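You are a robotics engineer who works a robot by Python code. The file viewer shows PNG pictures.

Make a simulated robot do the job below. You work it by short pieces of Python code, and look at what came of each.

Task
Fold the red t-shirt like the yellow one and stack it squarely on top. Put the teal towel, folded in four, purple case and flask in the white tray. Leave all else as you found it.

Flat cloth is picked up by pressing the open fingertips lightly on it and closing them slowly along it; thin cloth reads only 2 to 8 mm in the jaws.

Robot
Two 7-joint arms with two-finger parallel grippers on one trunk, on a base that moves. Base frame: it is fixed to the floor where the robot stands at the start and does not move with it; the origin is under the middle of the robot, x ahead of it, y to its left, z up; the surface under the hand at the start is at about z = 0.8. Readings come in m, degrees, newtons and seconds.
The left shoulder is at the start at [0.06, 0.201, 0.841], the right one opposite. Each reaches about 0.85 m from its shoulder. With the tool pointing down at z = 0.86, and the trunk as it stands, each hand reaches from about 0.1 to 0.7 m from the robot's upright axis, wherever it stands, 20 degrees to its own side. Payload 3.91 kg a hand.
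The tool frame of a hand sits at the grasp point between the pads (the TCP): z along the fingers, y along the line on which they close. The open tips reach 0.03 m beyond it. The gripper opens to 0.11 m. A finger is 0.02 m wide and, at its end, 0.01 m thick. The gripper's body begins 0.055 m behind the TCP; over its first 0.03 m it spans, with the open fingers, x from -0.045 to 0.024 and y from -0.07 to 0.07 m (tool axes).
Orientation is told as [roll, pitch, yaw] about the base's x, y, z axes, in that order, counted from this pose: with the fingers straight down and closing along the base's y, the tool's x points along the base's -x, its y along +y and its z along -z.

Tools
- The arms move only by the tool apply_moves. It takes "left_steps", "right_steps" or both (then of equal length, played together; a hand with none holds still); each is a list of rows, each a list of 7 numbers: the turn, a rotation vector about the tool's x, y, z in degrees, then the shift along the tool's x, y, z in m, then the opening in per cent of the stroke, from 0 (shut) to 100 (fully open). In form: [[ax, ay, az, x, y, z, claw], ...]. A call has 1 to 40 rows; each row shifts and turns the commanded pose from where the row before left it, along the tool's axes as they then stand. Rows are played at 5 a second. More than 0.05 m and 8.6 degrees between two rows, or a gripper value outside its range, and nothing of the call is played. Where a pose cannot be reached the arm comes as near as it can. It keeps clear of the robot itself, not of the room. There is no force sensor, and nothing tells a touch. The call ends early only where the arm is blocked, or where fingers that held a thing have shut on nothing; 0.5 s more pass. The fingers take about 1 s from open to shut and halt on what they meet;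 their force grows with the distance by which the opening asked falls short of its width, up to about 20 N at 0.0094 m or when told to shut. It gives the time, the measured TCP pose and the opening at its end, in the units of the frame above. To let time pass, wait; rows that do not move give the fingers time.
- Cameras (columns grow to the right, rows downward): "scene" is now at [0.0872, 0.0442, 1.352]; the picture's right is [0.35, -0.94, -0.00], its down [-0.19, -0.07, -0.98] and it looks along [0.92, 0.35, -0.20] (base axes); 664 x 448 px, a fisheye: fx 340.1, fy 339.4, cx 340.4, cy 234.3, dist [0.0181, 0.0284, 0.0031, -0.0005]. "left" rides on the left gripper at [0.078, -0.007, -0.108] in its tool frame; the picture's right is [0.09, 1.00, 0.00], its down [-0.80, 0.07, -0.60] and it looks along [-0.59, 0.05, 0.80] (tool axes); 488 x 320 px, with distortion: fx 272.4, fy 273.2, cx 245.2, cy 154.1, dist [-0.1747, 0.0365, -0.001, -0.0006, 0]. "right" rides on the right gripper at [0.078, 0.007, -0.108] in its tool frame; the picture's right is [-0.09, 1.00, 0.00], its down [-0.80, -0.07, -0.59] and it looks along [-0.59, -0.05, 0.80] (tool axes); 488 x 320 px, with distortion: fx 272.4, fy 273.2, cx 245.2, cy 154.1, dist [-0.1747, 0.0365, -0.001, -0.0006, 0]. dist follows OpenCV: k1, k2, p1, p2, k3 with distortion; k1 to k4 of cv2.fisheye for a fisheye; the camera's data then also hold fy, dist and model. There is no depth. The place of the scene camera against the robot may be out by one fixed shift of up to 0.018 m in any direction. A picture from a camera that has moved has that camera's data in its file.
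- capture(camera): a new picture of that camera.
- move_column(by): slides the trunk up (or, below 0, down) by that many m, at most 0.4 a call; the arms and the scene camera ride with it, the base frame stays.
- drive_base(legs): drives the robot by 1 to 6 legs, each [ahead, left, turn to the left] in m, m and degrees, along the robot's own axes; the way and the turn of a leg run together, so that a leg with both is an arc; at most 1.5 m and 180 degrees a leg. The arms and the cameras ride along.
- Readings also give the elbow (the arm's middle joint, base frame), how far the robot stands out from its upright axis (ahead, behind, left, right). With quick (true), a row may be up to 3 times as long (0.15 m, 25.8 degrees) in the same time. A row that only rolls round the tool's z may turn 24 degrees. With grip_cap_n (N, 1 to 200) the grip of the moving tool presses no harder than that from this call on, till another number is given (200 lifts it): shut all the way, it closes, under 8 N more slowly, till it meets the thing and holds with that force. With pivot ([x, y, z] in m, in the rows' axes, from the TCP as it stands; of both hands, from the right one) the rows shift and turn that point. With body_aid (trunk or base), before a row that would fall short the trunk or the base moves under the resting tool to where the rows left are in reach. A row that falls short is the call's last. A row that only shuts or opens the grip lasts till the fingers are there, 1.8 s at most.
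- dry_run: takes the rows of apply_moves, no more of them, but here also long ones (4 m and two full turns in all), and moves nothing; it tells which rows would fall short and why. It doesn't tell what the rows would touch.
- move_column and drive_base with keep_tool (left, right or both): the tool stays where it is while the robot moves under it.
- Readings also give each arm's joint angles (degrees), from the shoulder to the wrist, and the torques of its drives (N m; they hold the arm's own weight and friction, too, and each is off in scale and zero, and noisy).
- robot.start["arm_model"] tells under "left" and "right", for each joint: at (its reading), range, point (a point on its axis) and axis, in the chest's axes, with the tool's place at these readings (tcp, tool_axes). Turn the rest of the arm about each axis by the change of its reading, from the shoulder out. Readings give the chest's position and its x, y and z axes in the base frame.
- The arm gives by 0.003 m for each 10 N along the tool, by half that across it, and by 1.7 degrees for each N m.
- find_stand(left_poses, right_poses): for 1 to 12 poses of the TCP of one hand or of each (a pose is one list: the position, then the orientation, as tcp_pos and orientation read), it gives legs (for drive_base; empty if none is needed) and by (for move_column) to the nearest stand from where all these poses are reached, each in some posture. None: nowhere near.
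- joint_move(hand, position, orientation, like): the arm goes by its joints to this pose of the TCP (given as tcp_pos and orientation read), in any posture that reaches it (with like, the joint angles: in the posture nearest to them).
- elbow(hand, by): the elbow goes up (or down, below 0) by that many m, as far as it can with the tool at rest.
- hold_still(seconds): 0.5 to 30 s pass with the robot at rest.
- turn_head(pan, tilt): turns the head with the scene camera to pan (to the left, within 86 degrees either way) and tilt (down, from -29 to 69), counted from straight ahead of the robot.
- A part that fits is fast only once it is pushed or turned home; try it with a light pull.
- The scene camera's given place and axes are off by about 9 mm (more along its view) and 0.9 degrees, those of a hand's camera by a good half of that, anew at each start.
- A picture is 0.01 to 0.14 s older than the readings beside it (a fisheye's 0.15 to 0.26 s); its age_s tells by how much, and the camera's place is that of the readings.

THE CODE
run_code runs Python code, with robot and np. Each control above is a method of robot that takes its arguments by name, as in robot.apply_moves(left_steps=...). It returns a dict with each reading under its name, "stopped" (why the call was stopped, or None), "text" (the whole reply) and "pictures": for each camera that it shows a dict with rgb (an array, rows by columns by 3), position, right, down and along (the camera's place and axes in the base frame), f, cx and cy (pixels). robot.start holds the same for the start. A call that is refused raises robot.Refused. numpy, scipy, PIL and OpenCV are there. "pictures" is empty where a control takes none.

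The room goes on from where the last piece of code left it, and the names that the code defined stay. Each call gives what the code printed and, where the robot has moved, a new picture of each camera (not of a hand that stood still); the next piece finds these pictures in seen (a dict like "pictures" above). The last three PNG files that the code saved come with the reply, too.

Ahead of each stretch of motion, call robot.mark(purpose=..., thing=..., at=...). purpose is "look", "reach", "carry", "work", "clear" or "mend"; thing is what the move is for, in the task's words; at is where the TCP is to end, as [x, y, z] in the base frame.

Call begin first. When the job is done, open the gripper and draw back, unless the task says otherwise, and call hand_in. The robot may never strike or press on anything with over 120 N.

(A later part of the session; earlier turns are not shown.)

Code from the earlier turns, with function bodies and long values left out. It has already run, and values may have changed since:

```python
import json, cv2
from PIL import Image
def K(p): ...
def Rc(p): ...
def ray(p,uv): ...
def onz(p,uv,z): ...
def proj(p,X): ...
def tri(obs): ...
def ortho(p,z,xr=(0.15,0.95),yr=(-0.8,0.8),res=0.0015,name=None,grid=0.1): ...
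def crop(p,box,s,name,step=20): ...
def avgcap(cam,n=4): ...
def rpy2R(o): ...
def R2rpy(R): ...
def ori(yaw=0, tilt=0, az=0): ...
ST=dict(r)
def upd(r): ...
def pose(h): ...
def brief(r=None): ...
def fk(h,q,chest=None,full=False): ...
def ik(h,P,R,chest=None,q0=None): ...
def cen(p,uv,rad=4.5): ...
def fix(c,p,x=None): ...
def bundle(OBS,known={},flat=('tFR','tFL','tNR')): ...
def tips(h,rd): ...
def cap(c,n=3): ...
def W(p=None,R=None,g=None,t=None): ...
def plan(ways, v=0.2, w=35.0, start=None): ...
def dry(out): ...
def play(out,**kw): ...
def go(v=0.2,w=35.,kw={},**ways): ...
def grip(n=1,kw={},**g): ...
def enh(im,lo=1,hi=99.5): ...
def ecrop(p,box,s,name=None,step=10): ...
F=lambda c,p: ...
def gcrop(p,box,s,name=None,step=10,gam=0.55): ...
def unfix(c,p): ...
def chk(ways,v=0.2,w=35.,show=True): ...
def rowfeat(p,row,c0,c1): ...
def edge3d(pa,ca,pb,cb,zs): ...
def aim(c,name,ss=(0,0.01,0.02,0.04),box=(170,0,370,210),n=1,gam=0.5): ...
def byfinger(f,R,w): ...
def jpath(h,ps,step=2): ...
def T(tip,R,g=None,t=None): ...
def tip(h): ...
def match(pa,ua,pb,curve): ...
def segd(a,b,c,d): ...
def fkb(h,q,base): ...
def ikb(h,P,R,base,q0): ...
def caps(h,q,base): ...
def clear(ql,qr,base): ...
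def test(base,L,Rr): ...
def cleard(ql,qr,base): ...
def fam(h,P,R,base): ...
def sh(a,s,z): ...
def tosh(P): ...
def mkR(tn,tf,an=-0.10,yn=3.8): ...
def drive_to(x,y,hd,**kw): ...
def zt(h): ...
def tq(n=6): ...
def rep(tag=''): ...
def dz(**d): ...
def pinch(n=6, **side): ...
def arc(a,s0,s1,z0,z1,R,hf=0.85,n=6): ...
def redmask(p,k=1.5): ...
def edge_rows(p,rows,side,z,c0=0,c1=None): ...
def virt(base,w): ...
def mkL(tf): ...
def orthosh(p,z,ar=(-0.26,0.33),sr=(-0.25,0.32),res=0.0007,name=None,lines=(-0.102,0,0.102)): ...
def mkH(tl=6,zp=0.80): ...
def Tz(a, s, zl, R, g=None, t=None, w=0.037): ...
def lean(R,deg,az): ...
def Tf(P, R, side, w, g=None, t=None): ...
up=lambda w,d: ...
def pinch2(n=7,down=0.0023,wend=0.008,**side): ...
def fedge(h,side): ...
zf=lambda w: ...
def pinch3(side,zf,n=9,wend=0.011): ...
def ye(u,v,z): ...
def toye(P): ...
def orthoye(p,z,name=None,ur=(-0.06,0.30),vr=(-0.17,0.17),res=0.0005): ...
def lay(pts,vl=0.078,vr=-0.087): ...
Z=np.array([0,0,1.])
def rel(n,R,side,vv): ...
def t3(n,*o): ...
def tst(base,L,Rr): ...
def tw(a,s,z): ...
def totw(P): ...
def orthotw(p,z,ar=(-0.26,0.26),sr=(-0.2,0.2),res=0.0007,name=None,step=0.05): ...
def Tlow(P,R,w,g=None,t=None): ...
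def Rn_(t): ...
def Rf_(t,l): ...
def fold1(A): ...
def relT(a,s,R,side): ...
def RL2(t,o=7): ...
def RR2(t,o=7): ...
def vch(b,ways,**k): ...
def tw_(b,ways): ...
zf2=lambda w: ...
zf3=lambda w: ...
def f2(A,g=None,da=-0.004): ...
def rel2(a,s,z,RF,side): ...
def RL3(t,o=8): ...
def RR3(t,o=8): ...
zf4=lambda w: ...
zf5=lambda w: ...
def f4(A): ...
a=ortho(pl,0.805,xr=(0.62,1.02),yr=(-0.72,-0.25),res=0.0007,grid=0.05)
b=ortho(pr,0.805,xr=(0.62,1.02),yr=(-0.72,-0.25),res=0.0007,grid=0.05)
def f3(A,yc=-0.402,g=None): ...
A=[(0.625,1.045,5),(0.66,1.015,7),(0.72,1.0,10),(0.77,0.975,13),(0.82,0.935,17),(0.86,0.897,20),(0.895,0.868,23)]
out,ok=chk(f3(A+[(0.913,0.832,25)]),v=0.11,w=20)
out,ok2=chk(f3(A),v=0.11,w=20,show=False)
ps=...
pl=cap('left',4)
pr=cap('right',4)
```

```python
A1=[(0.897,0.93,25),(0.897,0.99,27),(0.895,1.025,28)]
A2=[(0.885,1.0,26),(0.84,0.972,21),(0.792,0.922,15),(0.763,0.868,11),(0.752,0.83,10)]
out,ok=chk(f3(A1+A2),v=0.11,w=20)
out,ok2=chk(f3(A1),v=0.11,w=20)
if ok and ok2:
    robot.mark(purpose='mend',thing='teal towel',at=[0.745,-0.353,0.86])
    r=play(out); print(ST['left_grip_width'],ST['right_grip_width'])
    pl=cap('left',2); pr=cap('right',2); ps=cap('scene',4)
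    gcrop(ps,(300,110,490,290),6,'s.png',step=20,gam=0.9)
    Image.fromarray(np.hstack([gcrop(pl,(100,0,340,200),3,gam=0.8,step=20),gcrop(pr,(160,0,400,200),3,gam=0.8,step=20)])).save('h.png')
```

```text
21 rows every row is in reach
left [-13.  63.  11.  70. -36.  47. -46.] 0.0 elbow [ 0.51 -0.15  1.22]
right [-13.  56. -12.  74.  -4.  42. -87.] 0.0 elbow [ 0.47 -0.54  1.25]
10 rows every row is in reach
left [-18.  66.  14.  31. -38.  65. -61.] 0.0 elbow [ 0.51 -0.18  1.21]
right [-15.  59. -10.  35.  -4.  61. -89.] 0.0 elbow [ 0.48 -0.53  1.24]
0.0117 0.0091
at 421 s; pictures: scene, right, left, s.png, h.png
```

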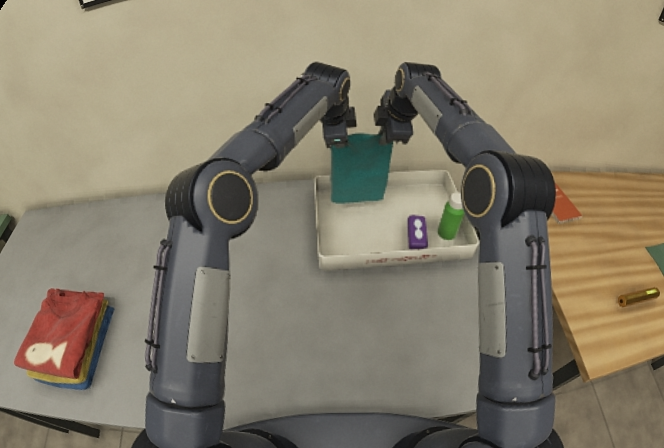

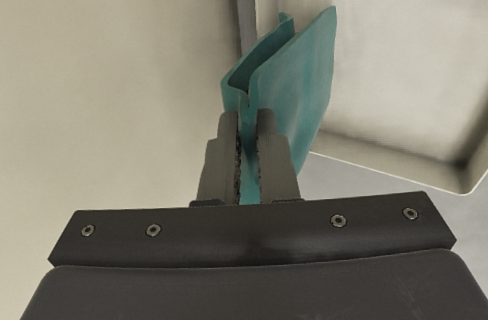

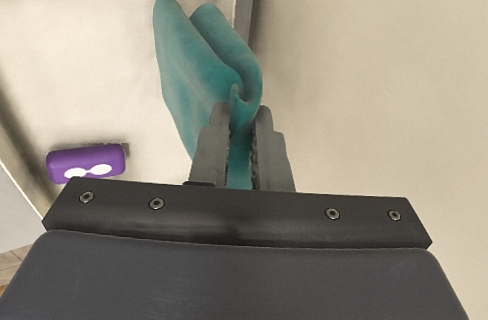

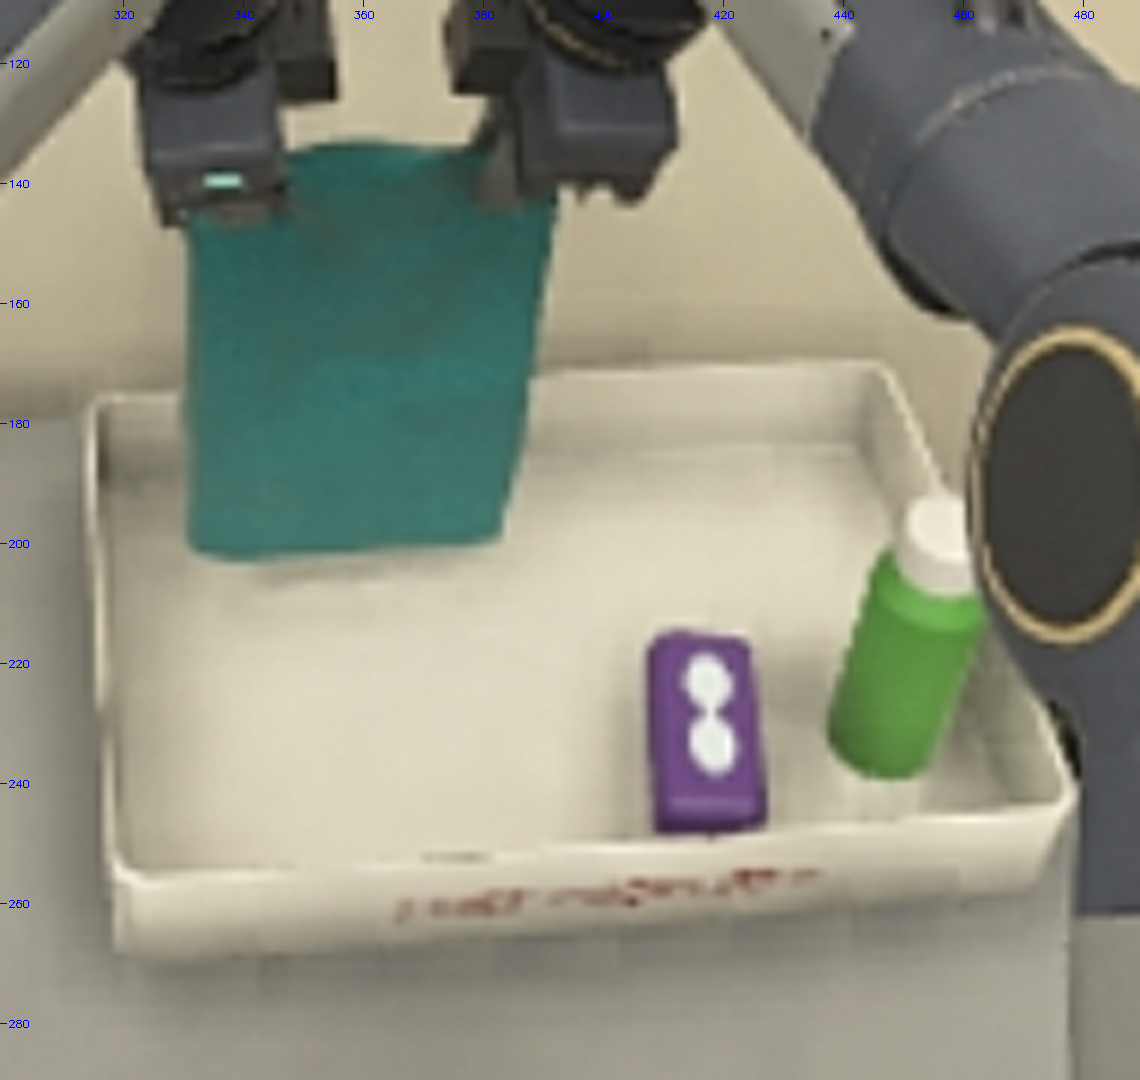

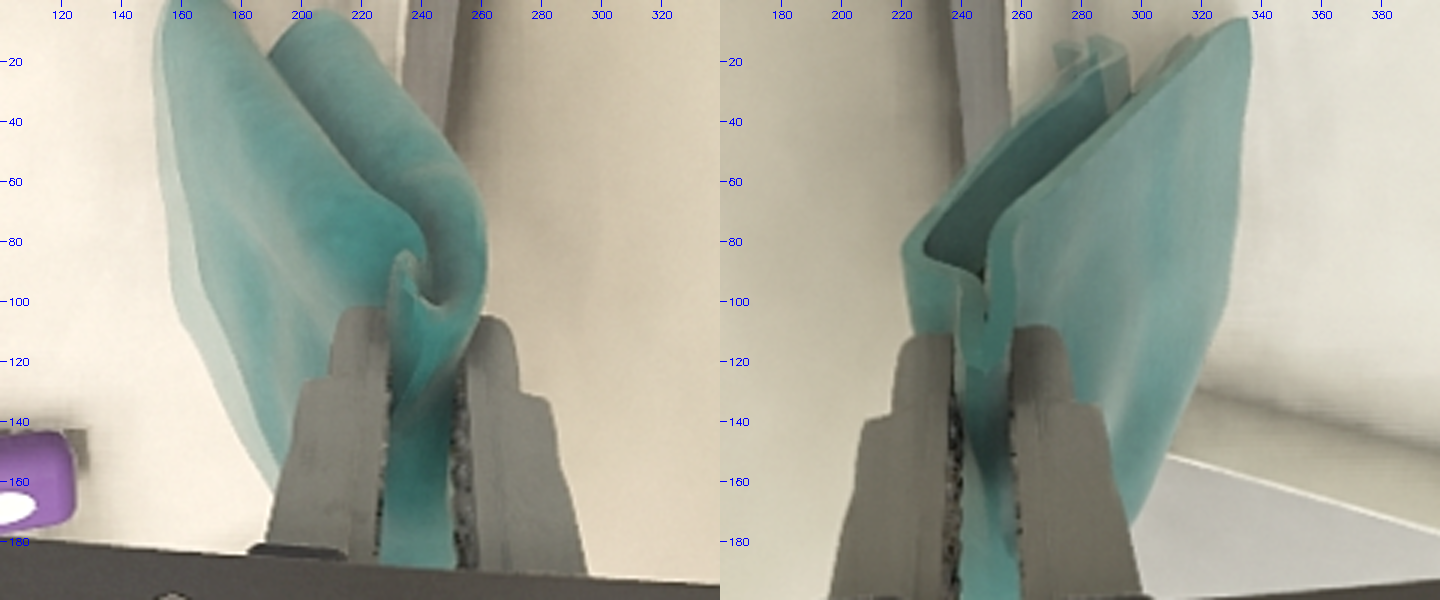

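```python
print('R',tri([(pr,(335,6)),(ps,(383,199))]),'L',tri([(pl,(158,-3)),(ps,(331,200))]),tip('left'),tip('right'))
for z in (0.83,0.845,0.86): print(z,onz(pr,(284,11),z).round(3),onz(pr,(272,14),z).round(3),onz(pl,(208,3),z).round(3))
```

```text
R (array([ 0.8917, -0.4662,  0.8289]), [0.001974861335215204, 0.0019748613352152263]) L (array([ 0.891 , -0.3225,  0.8304]), [0.0002562758200046067, 0.00025627582000453236]) [ 0.8915 -0.3457  1.0255] [ 0.8982 -0.4485  1.0248]
0.83 [[ 0.949 -0.451  0.83 ]] [[ 0.964 -0.446  0.83 ]] [[ 0.949 -0.331  0.83 ]]
0.845 [[ 0.944 -0.456  0.845]] [[ 0.958 -0.451  0.845]] [[ 0.943 -0.327  0.845]]
0.86 [[ 0.938 -0.461  0.86 ]] [[ 0.952 -0.456  0.86 ]] [[ 0.937 -0.323  0.86 ]]
at 421 s; pictures: none, as the robot has not moved
```

```python
A2=[(0.912,1.011,30),(0.928,1.004,32),(0.917,0.992,31),(0.862,0.968,24),(0.802,0.92,17),(0.768,0.868,12),(0.755,0.836,10)]
ways=f3(A2)
for h in ways:
    ways[h][1]['t']=0.5; ways[h][2]['t']=0.4; ways[h][-1]['t']=0.5
out,ok=chk(ways,v=0.10,w=20)
if ok:
    r=play(out); print(ST['left_grip_width'],ST['right_grip_width']); rep()
    pl=cap('left',2); pr=cap('right',2); ps=cap('scene',4)
    gcrop(ps,(300,150,490,290),6,'s.png',step=20,gam=0.9)
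    Image.fromarray(np.hstack([gcrop(pl,(160,20,488,200),2,gam=0.8,step=50),gcrop(pr,(0,20,328,200),2,gam=0.8,step=50)])).save('h.png')
```

```text
20 rows every row is in reach
left [-13.  63.  11.  69. -35.  47. -47.] 0.0 elbow [ 0.51 -0.15  1.22]
right [-12.  56. -11.  73.  -5.  43. -87.] 0.0 elbow [ 0.47 -0.55  1.25]
0.0117 0.0088
 l z=0.8331 tq=[-5.2, -17.37, 2.44, -4.48, -0.21, 0.1] r z=0.8341 tq=[-5.46, -17.55, 0.67, -5.13, -0.11, -0.13]
at 425 s; pictures: scene, right, left, s.png, h.png
```

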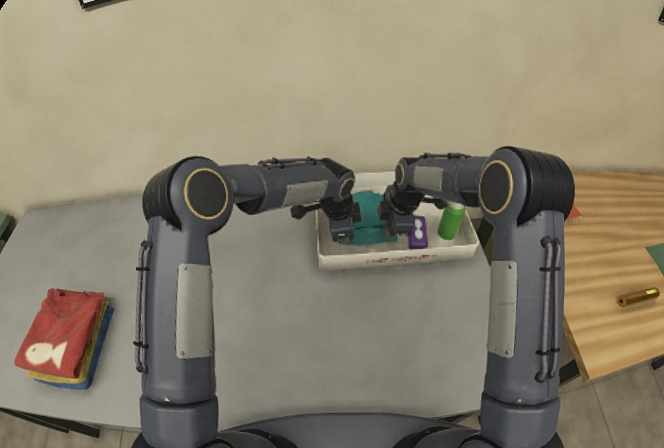

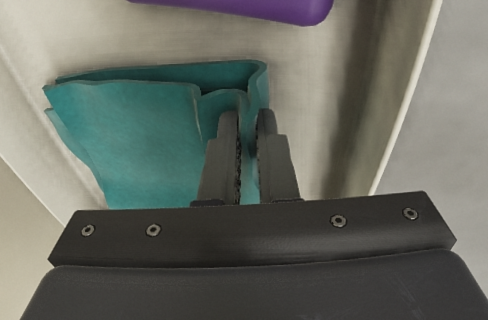

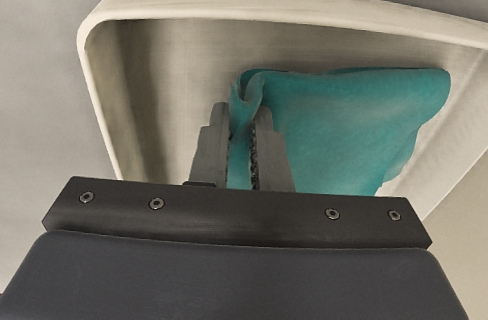

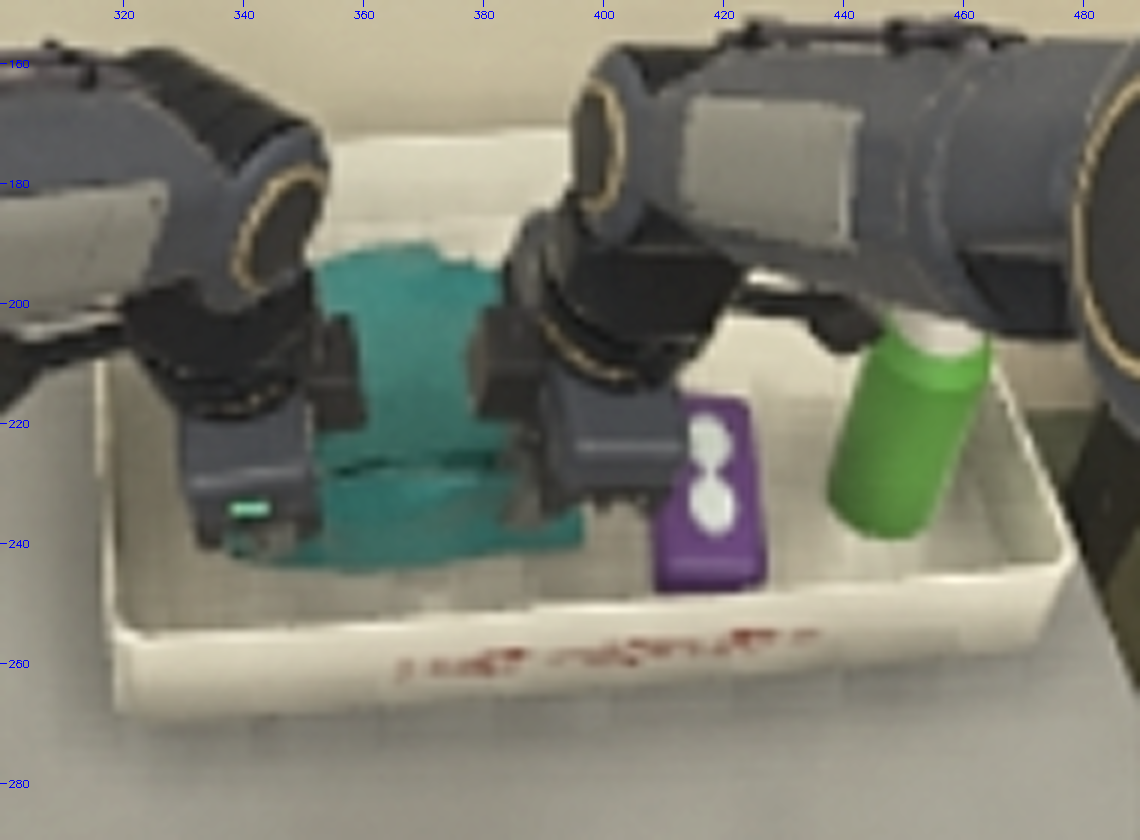

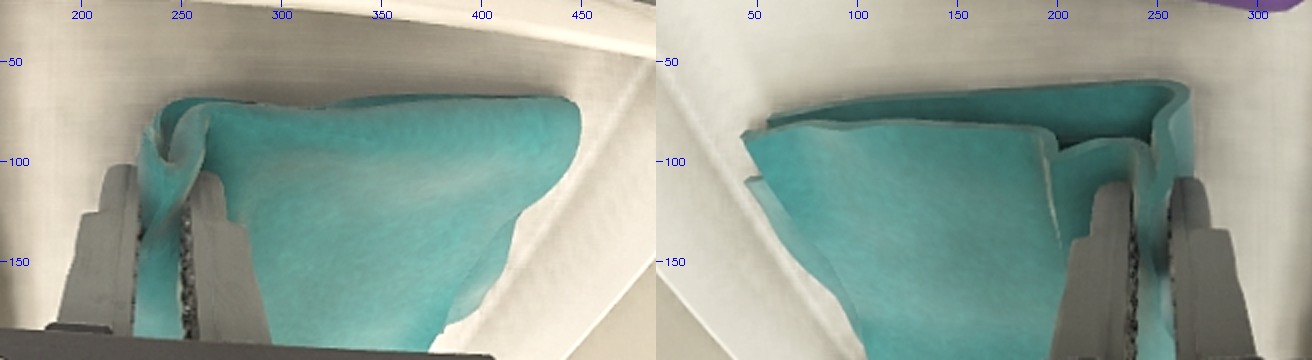

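```python
fl=fedge('left',+1); fr=fedge('right',-1); X=np.array([1.,0.047,0])
def rel3(f,RF,side,dy):
    return [Tf(f-0.006*Z,RF(10),side,0.010,0,0.4),Tf(f-0.002*X-0.003*Z,RF(9),side,0.030,27,0.8),Tf(f-0.012*X+0.006*Z,RF(7),side,0.033,30,0.4),Tf(f-0.018*X+0.035*Z,RF(5),side,0.036,33,0.4),Tf(f-0.01*X+0.115*Z+[0,dy,0],RF(4),side,0.05,45)]
ways=dict(left=rel3(fl,RL3,+1,0.02),right=rel3(fr,RR3,-1,-0.005))
out,ok=chk(ways,v=0.12,w=20)
if ok:
    robot.mark(purpose='clear',thing='teal towel',at=[float(x) for x in ways['left'][-1]['p']])
    r=play(out)
    pl=cap('left',3); pr=cap('right',3); ps=cap('scene',4)
    gcrop(ps,(300,150,490,290),6,'s.png',step=20,gam=0.9)
    Image.fromarray(np.hstack([gcrop(pl,(160,0,460,200),3,gam=0.8,step=50),gcrop(pr,(40,0,340,200),3,gam=0.8,step=50)])).save('h.png')
```

```text
16 rows every row is in reach
left [-12.  52.  17.  68. -29.  66. -50.] 0.0 elbow [ 0.47 -0.11  1.27]
right [-17.  45. -12.  70.  -4.  63. -85.] 0.0 elbow [ 0.43 -0.55  1.3 ]
at 429 s; pictures: scene, right, left, s.png, h.png
```

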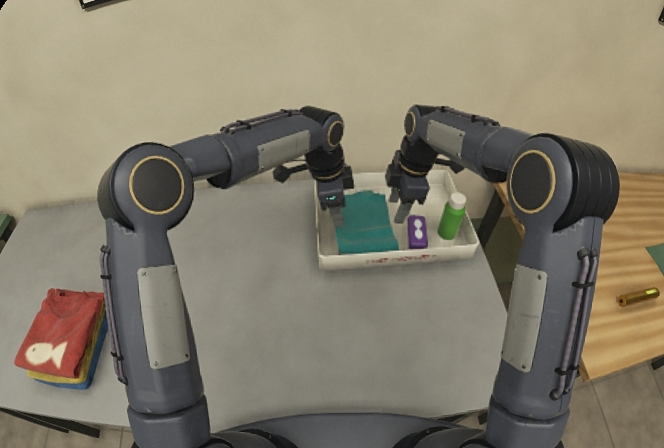

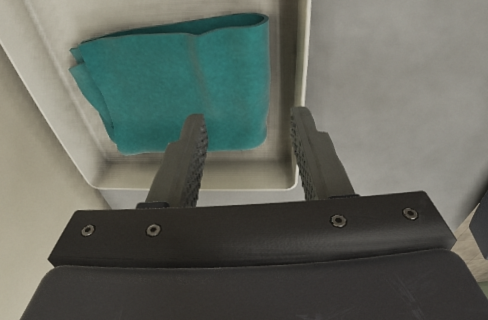

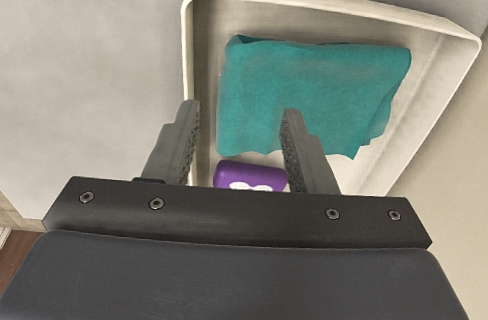

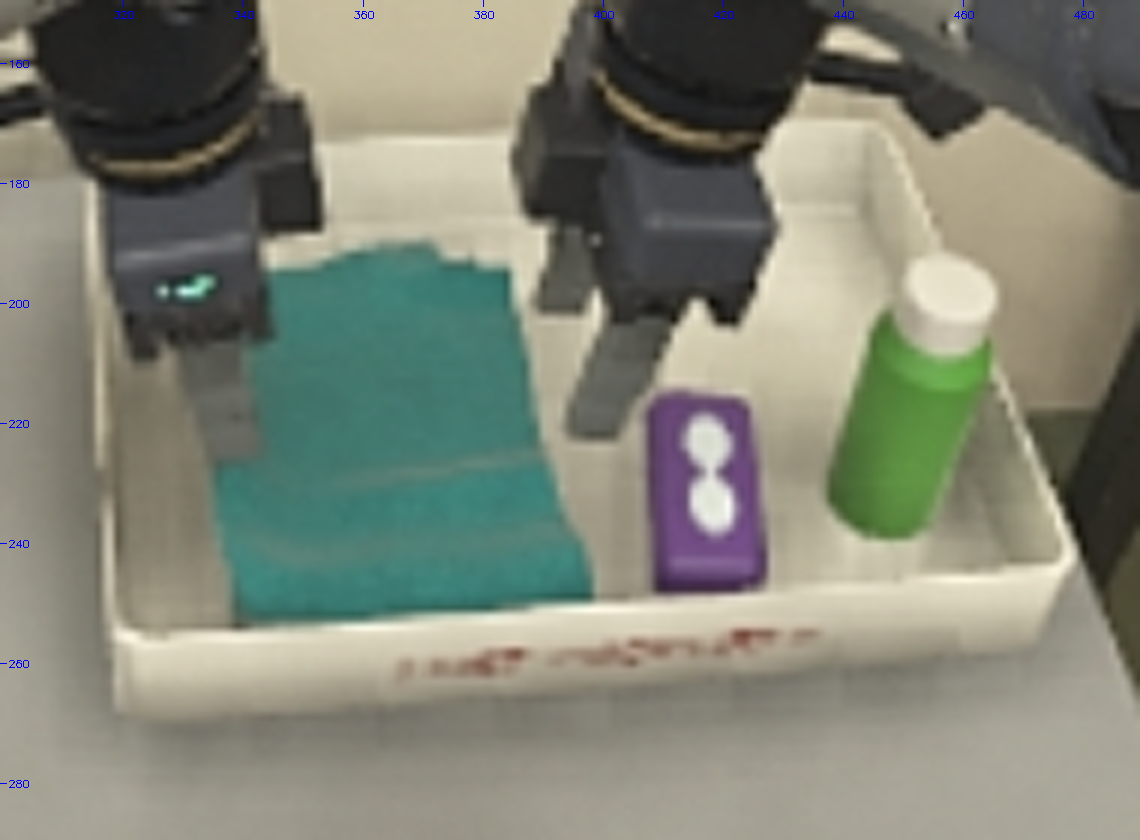

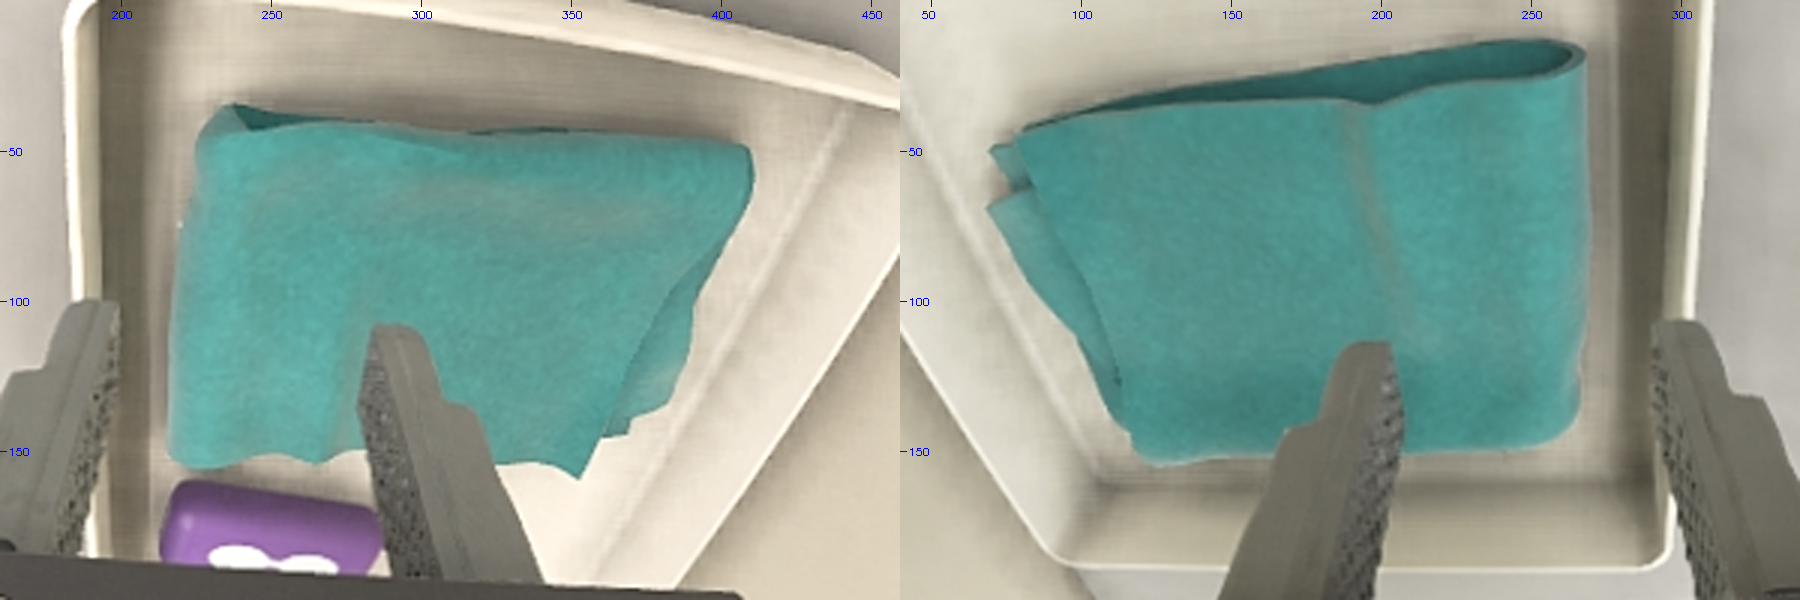

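```python
pL,RL_=pose('left'); pR,RR_=pose('right')
ways=dict(left=[W(pL+[-0.05,0.03,0.06],None,70),W([0.54,-0.14,1.08],ori(-87,0,0),100)],right=[W(pR+[-0.05,-0.005,0.06],None,70),W([0.53,-0.52,1.08],ori(92,0,0),100)])
out,ok=chk(ways,v=0.18,w=30)
if ok:
    robot.mark(purpose='clear',thing='teal towel',at=[0.54,-0.14,1.08])
    r=play(out); brief(r)
    ps=cap('scene',6); pl=cap('left',3); pr=cap('right',3)
    Image.fromarray(cv2.resize(ps['rgb'],None,fx=2,fy=2,interpolation=cv2.INTER_CUBIC)).save('s.png')
    Image.fromarray(cv2.resize(robot.start['pictures']['scene']['rgb'],None,fx=2,fy=2,interpolation=cv2.INTER_CUBIC)).save('start.png')
    ortho(ps,0.82,xr=(0.62,1.02),yr=(-0.72,-0.25),res=0.0006,name='o.png',grid=0.05)
```

```text
11 rows every row is in reach
left [ -0.   9.  16. 104. -22.  75. -62.] 0.0 elbow [ 0.27 -0.01  1.37]
right [-30.  10. -16. 103. -17.  73. -73.] 0.0 elbow [ 0.25 -0.62  1.37]
left [0.5401, -0.1398, 1.0795] [0.1, -0.2, -87.1] w 0.1084 q [0.4, 8.6, 16.5, 103.6, -22.4, 74.9, -61.9]
right [0.5304, -0.5195, 1.0804] [-0.1, -0.1, 92.1] w 0.1084 q [-29.4, 10.0, -14.8, 102.7, -17.5, 73.5, -73.5]
t 431.6 base [0.1421, -0.3234, -2.0] chest [0.1449, -0.3234, 1.0512]
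at 432 s; pictures: scene, right, left, s.png, start.png, o.png
```

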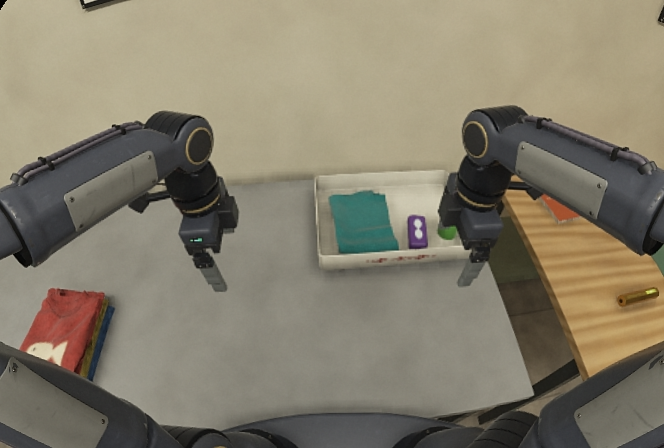

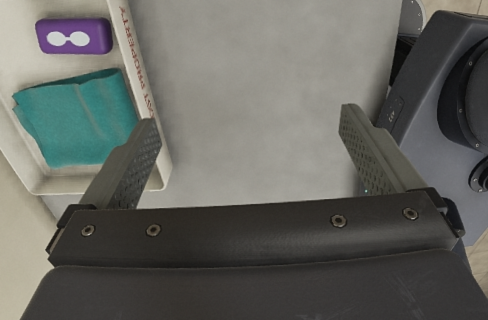

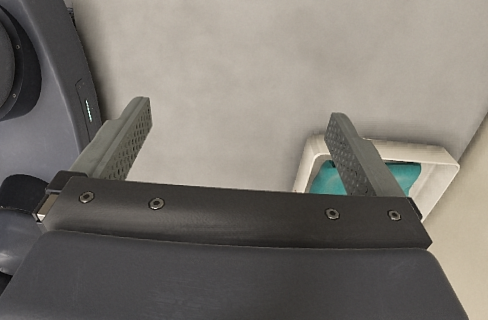

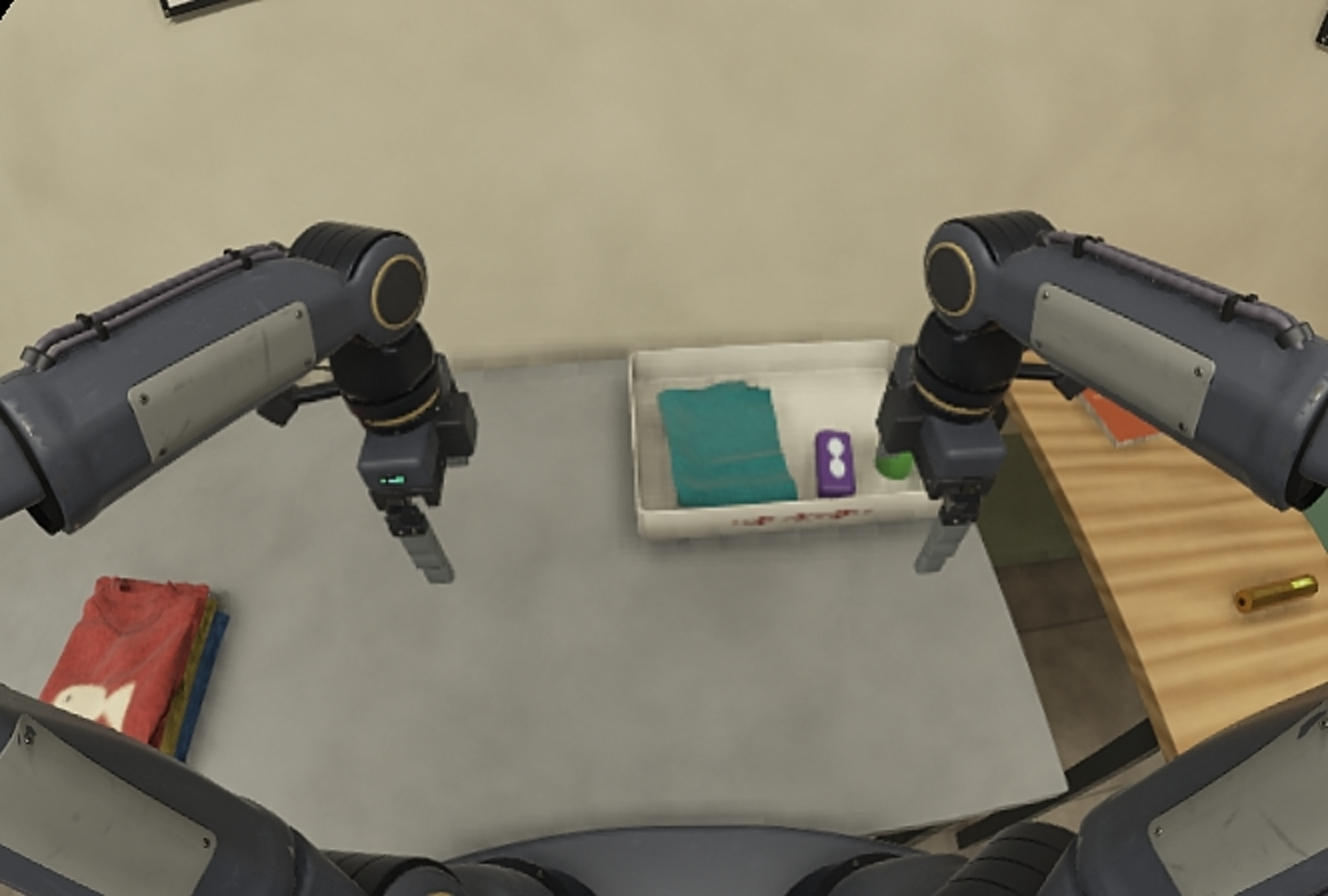

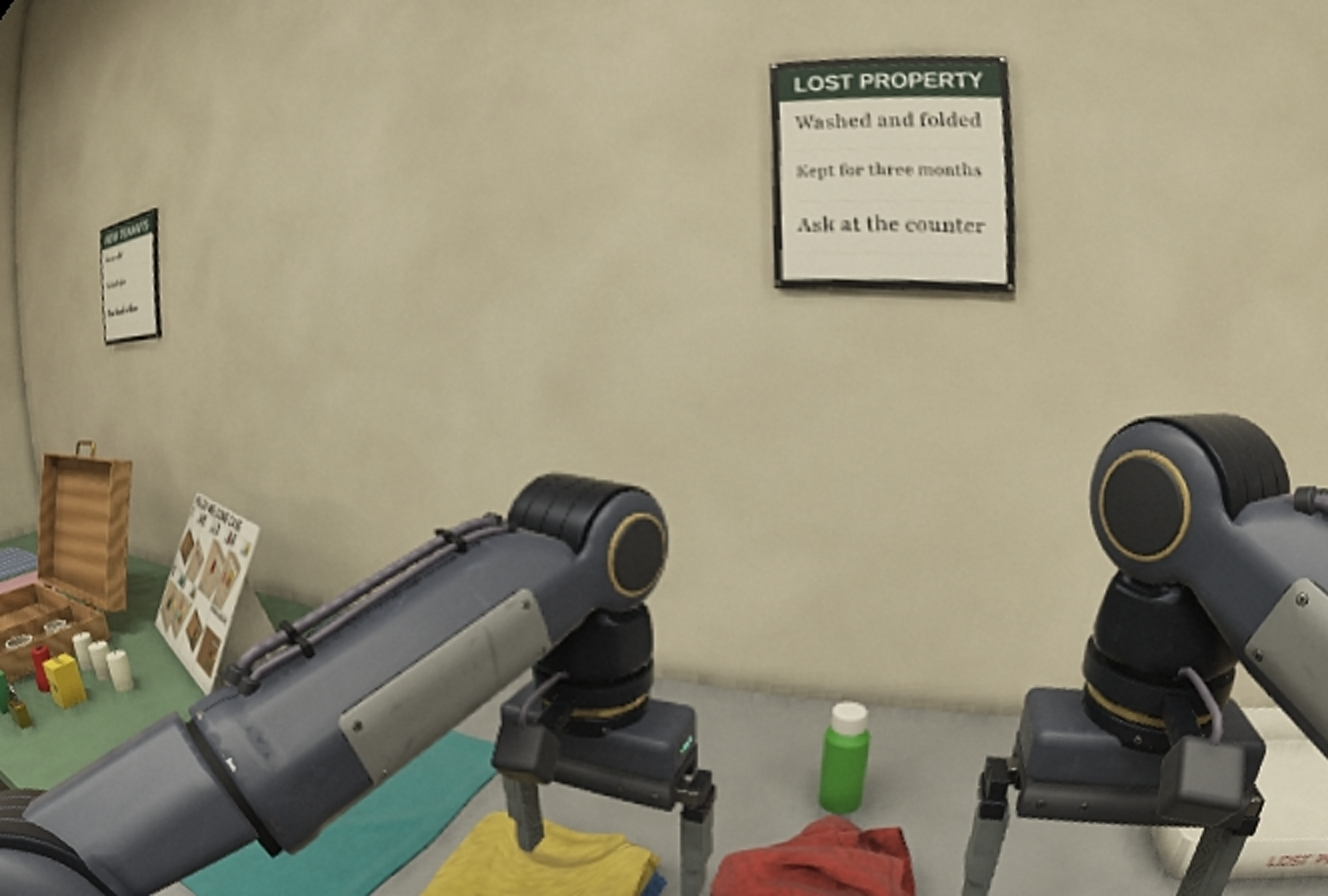

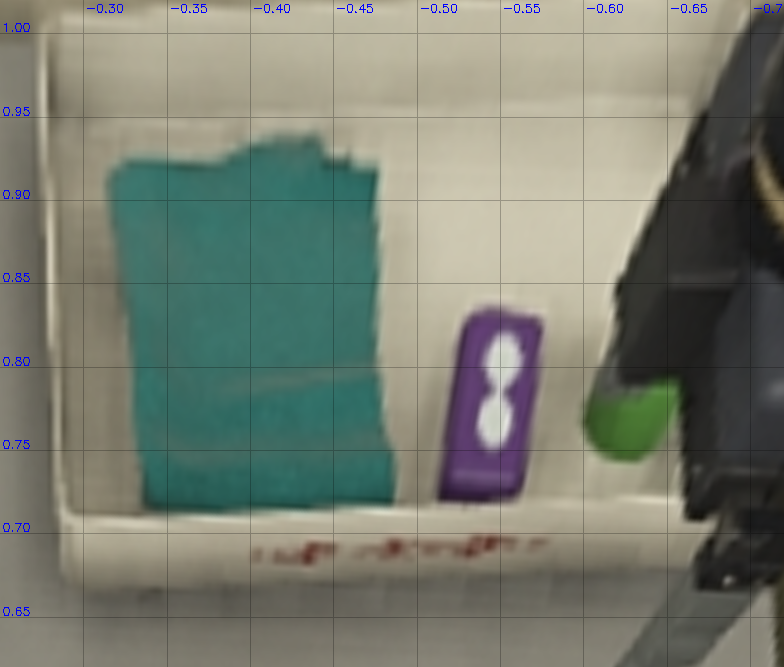

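Request:
hand_in()

```text
Handed in.
```

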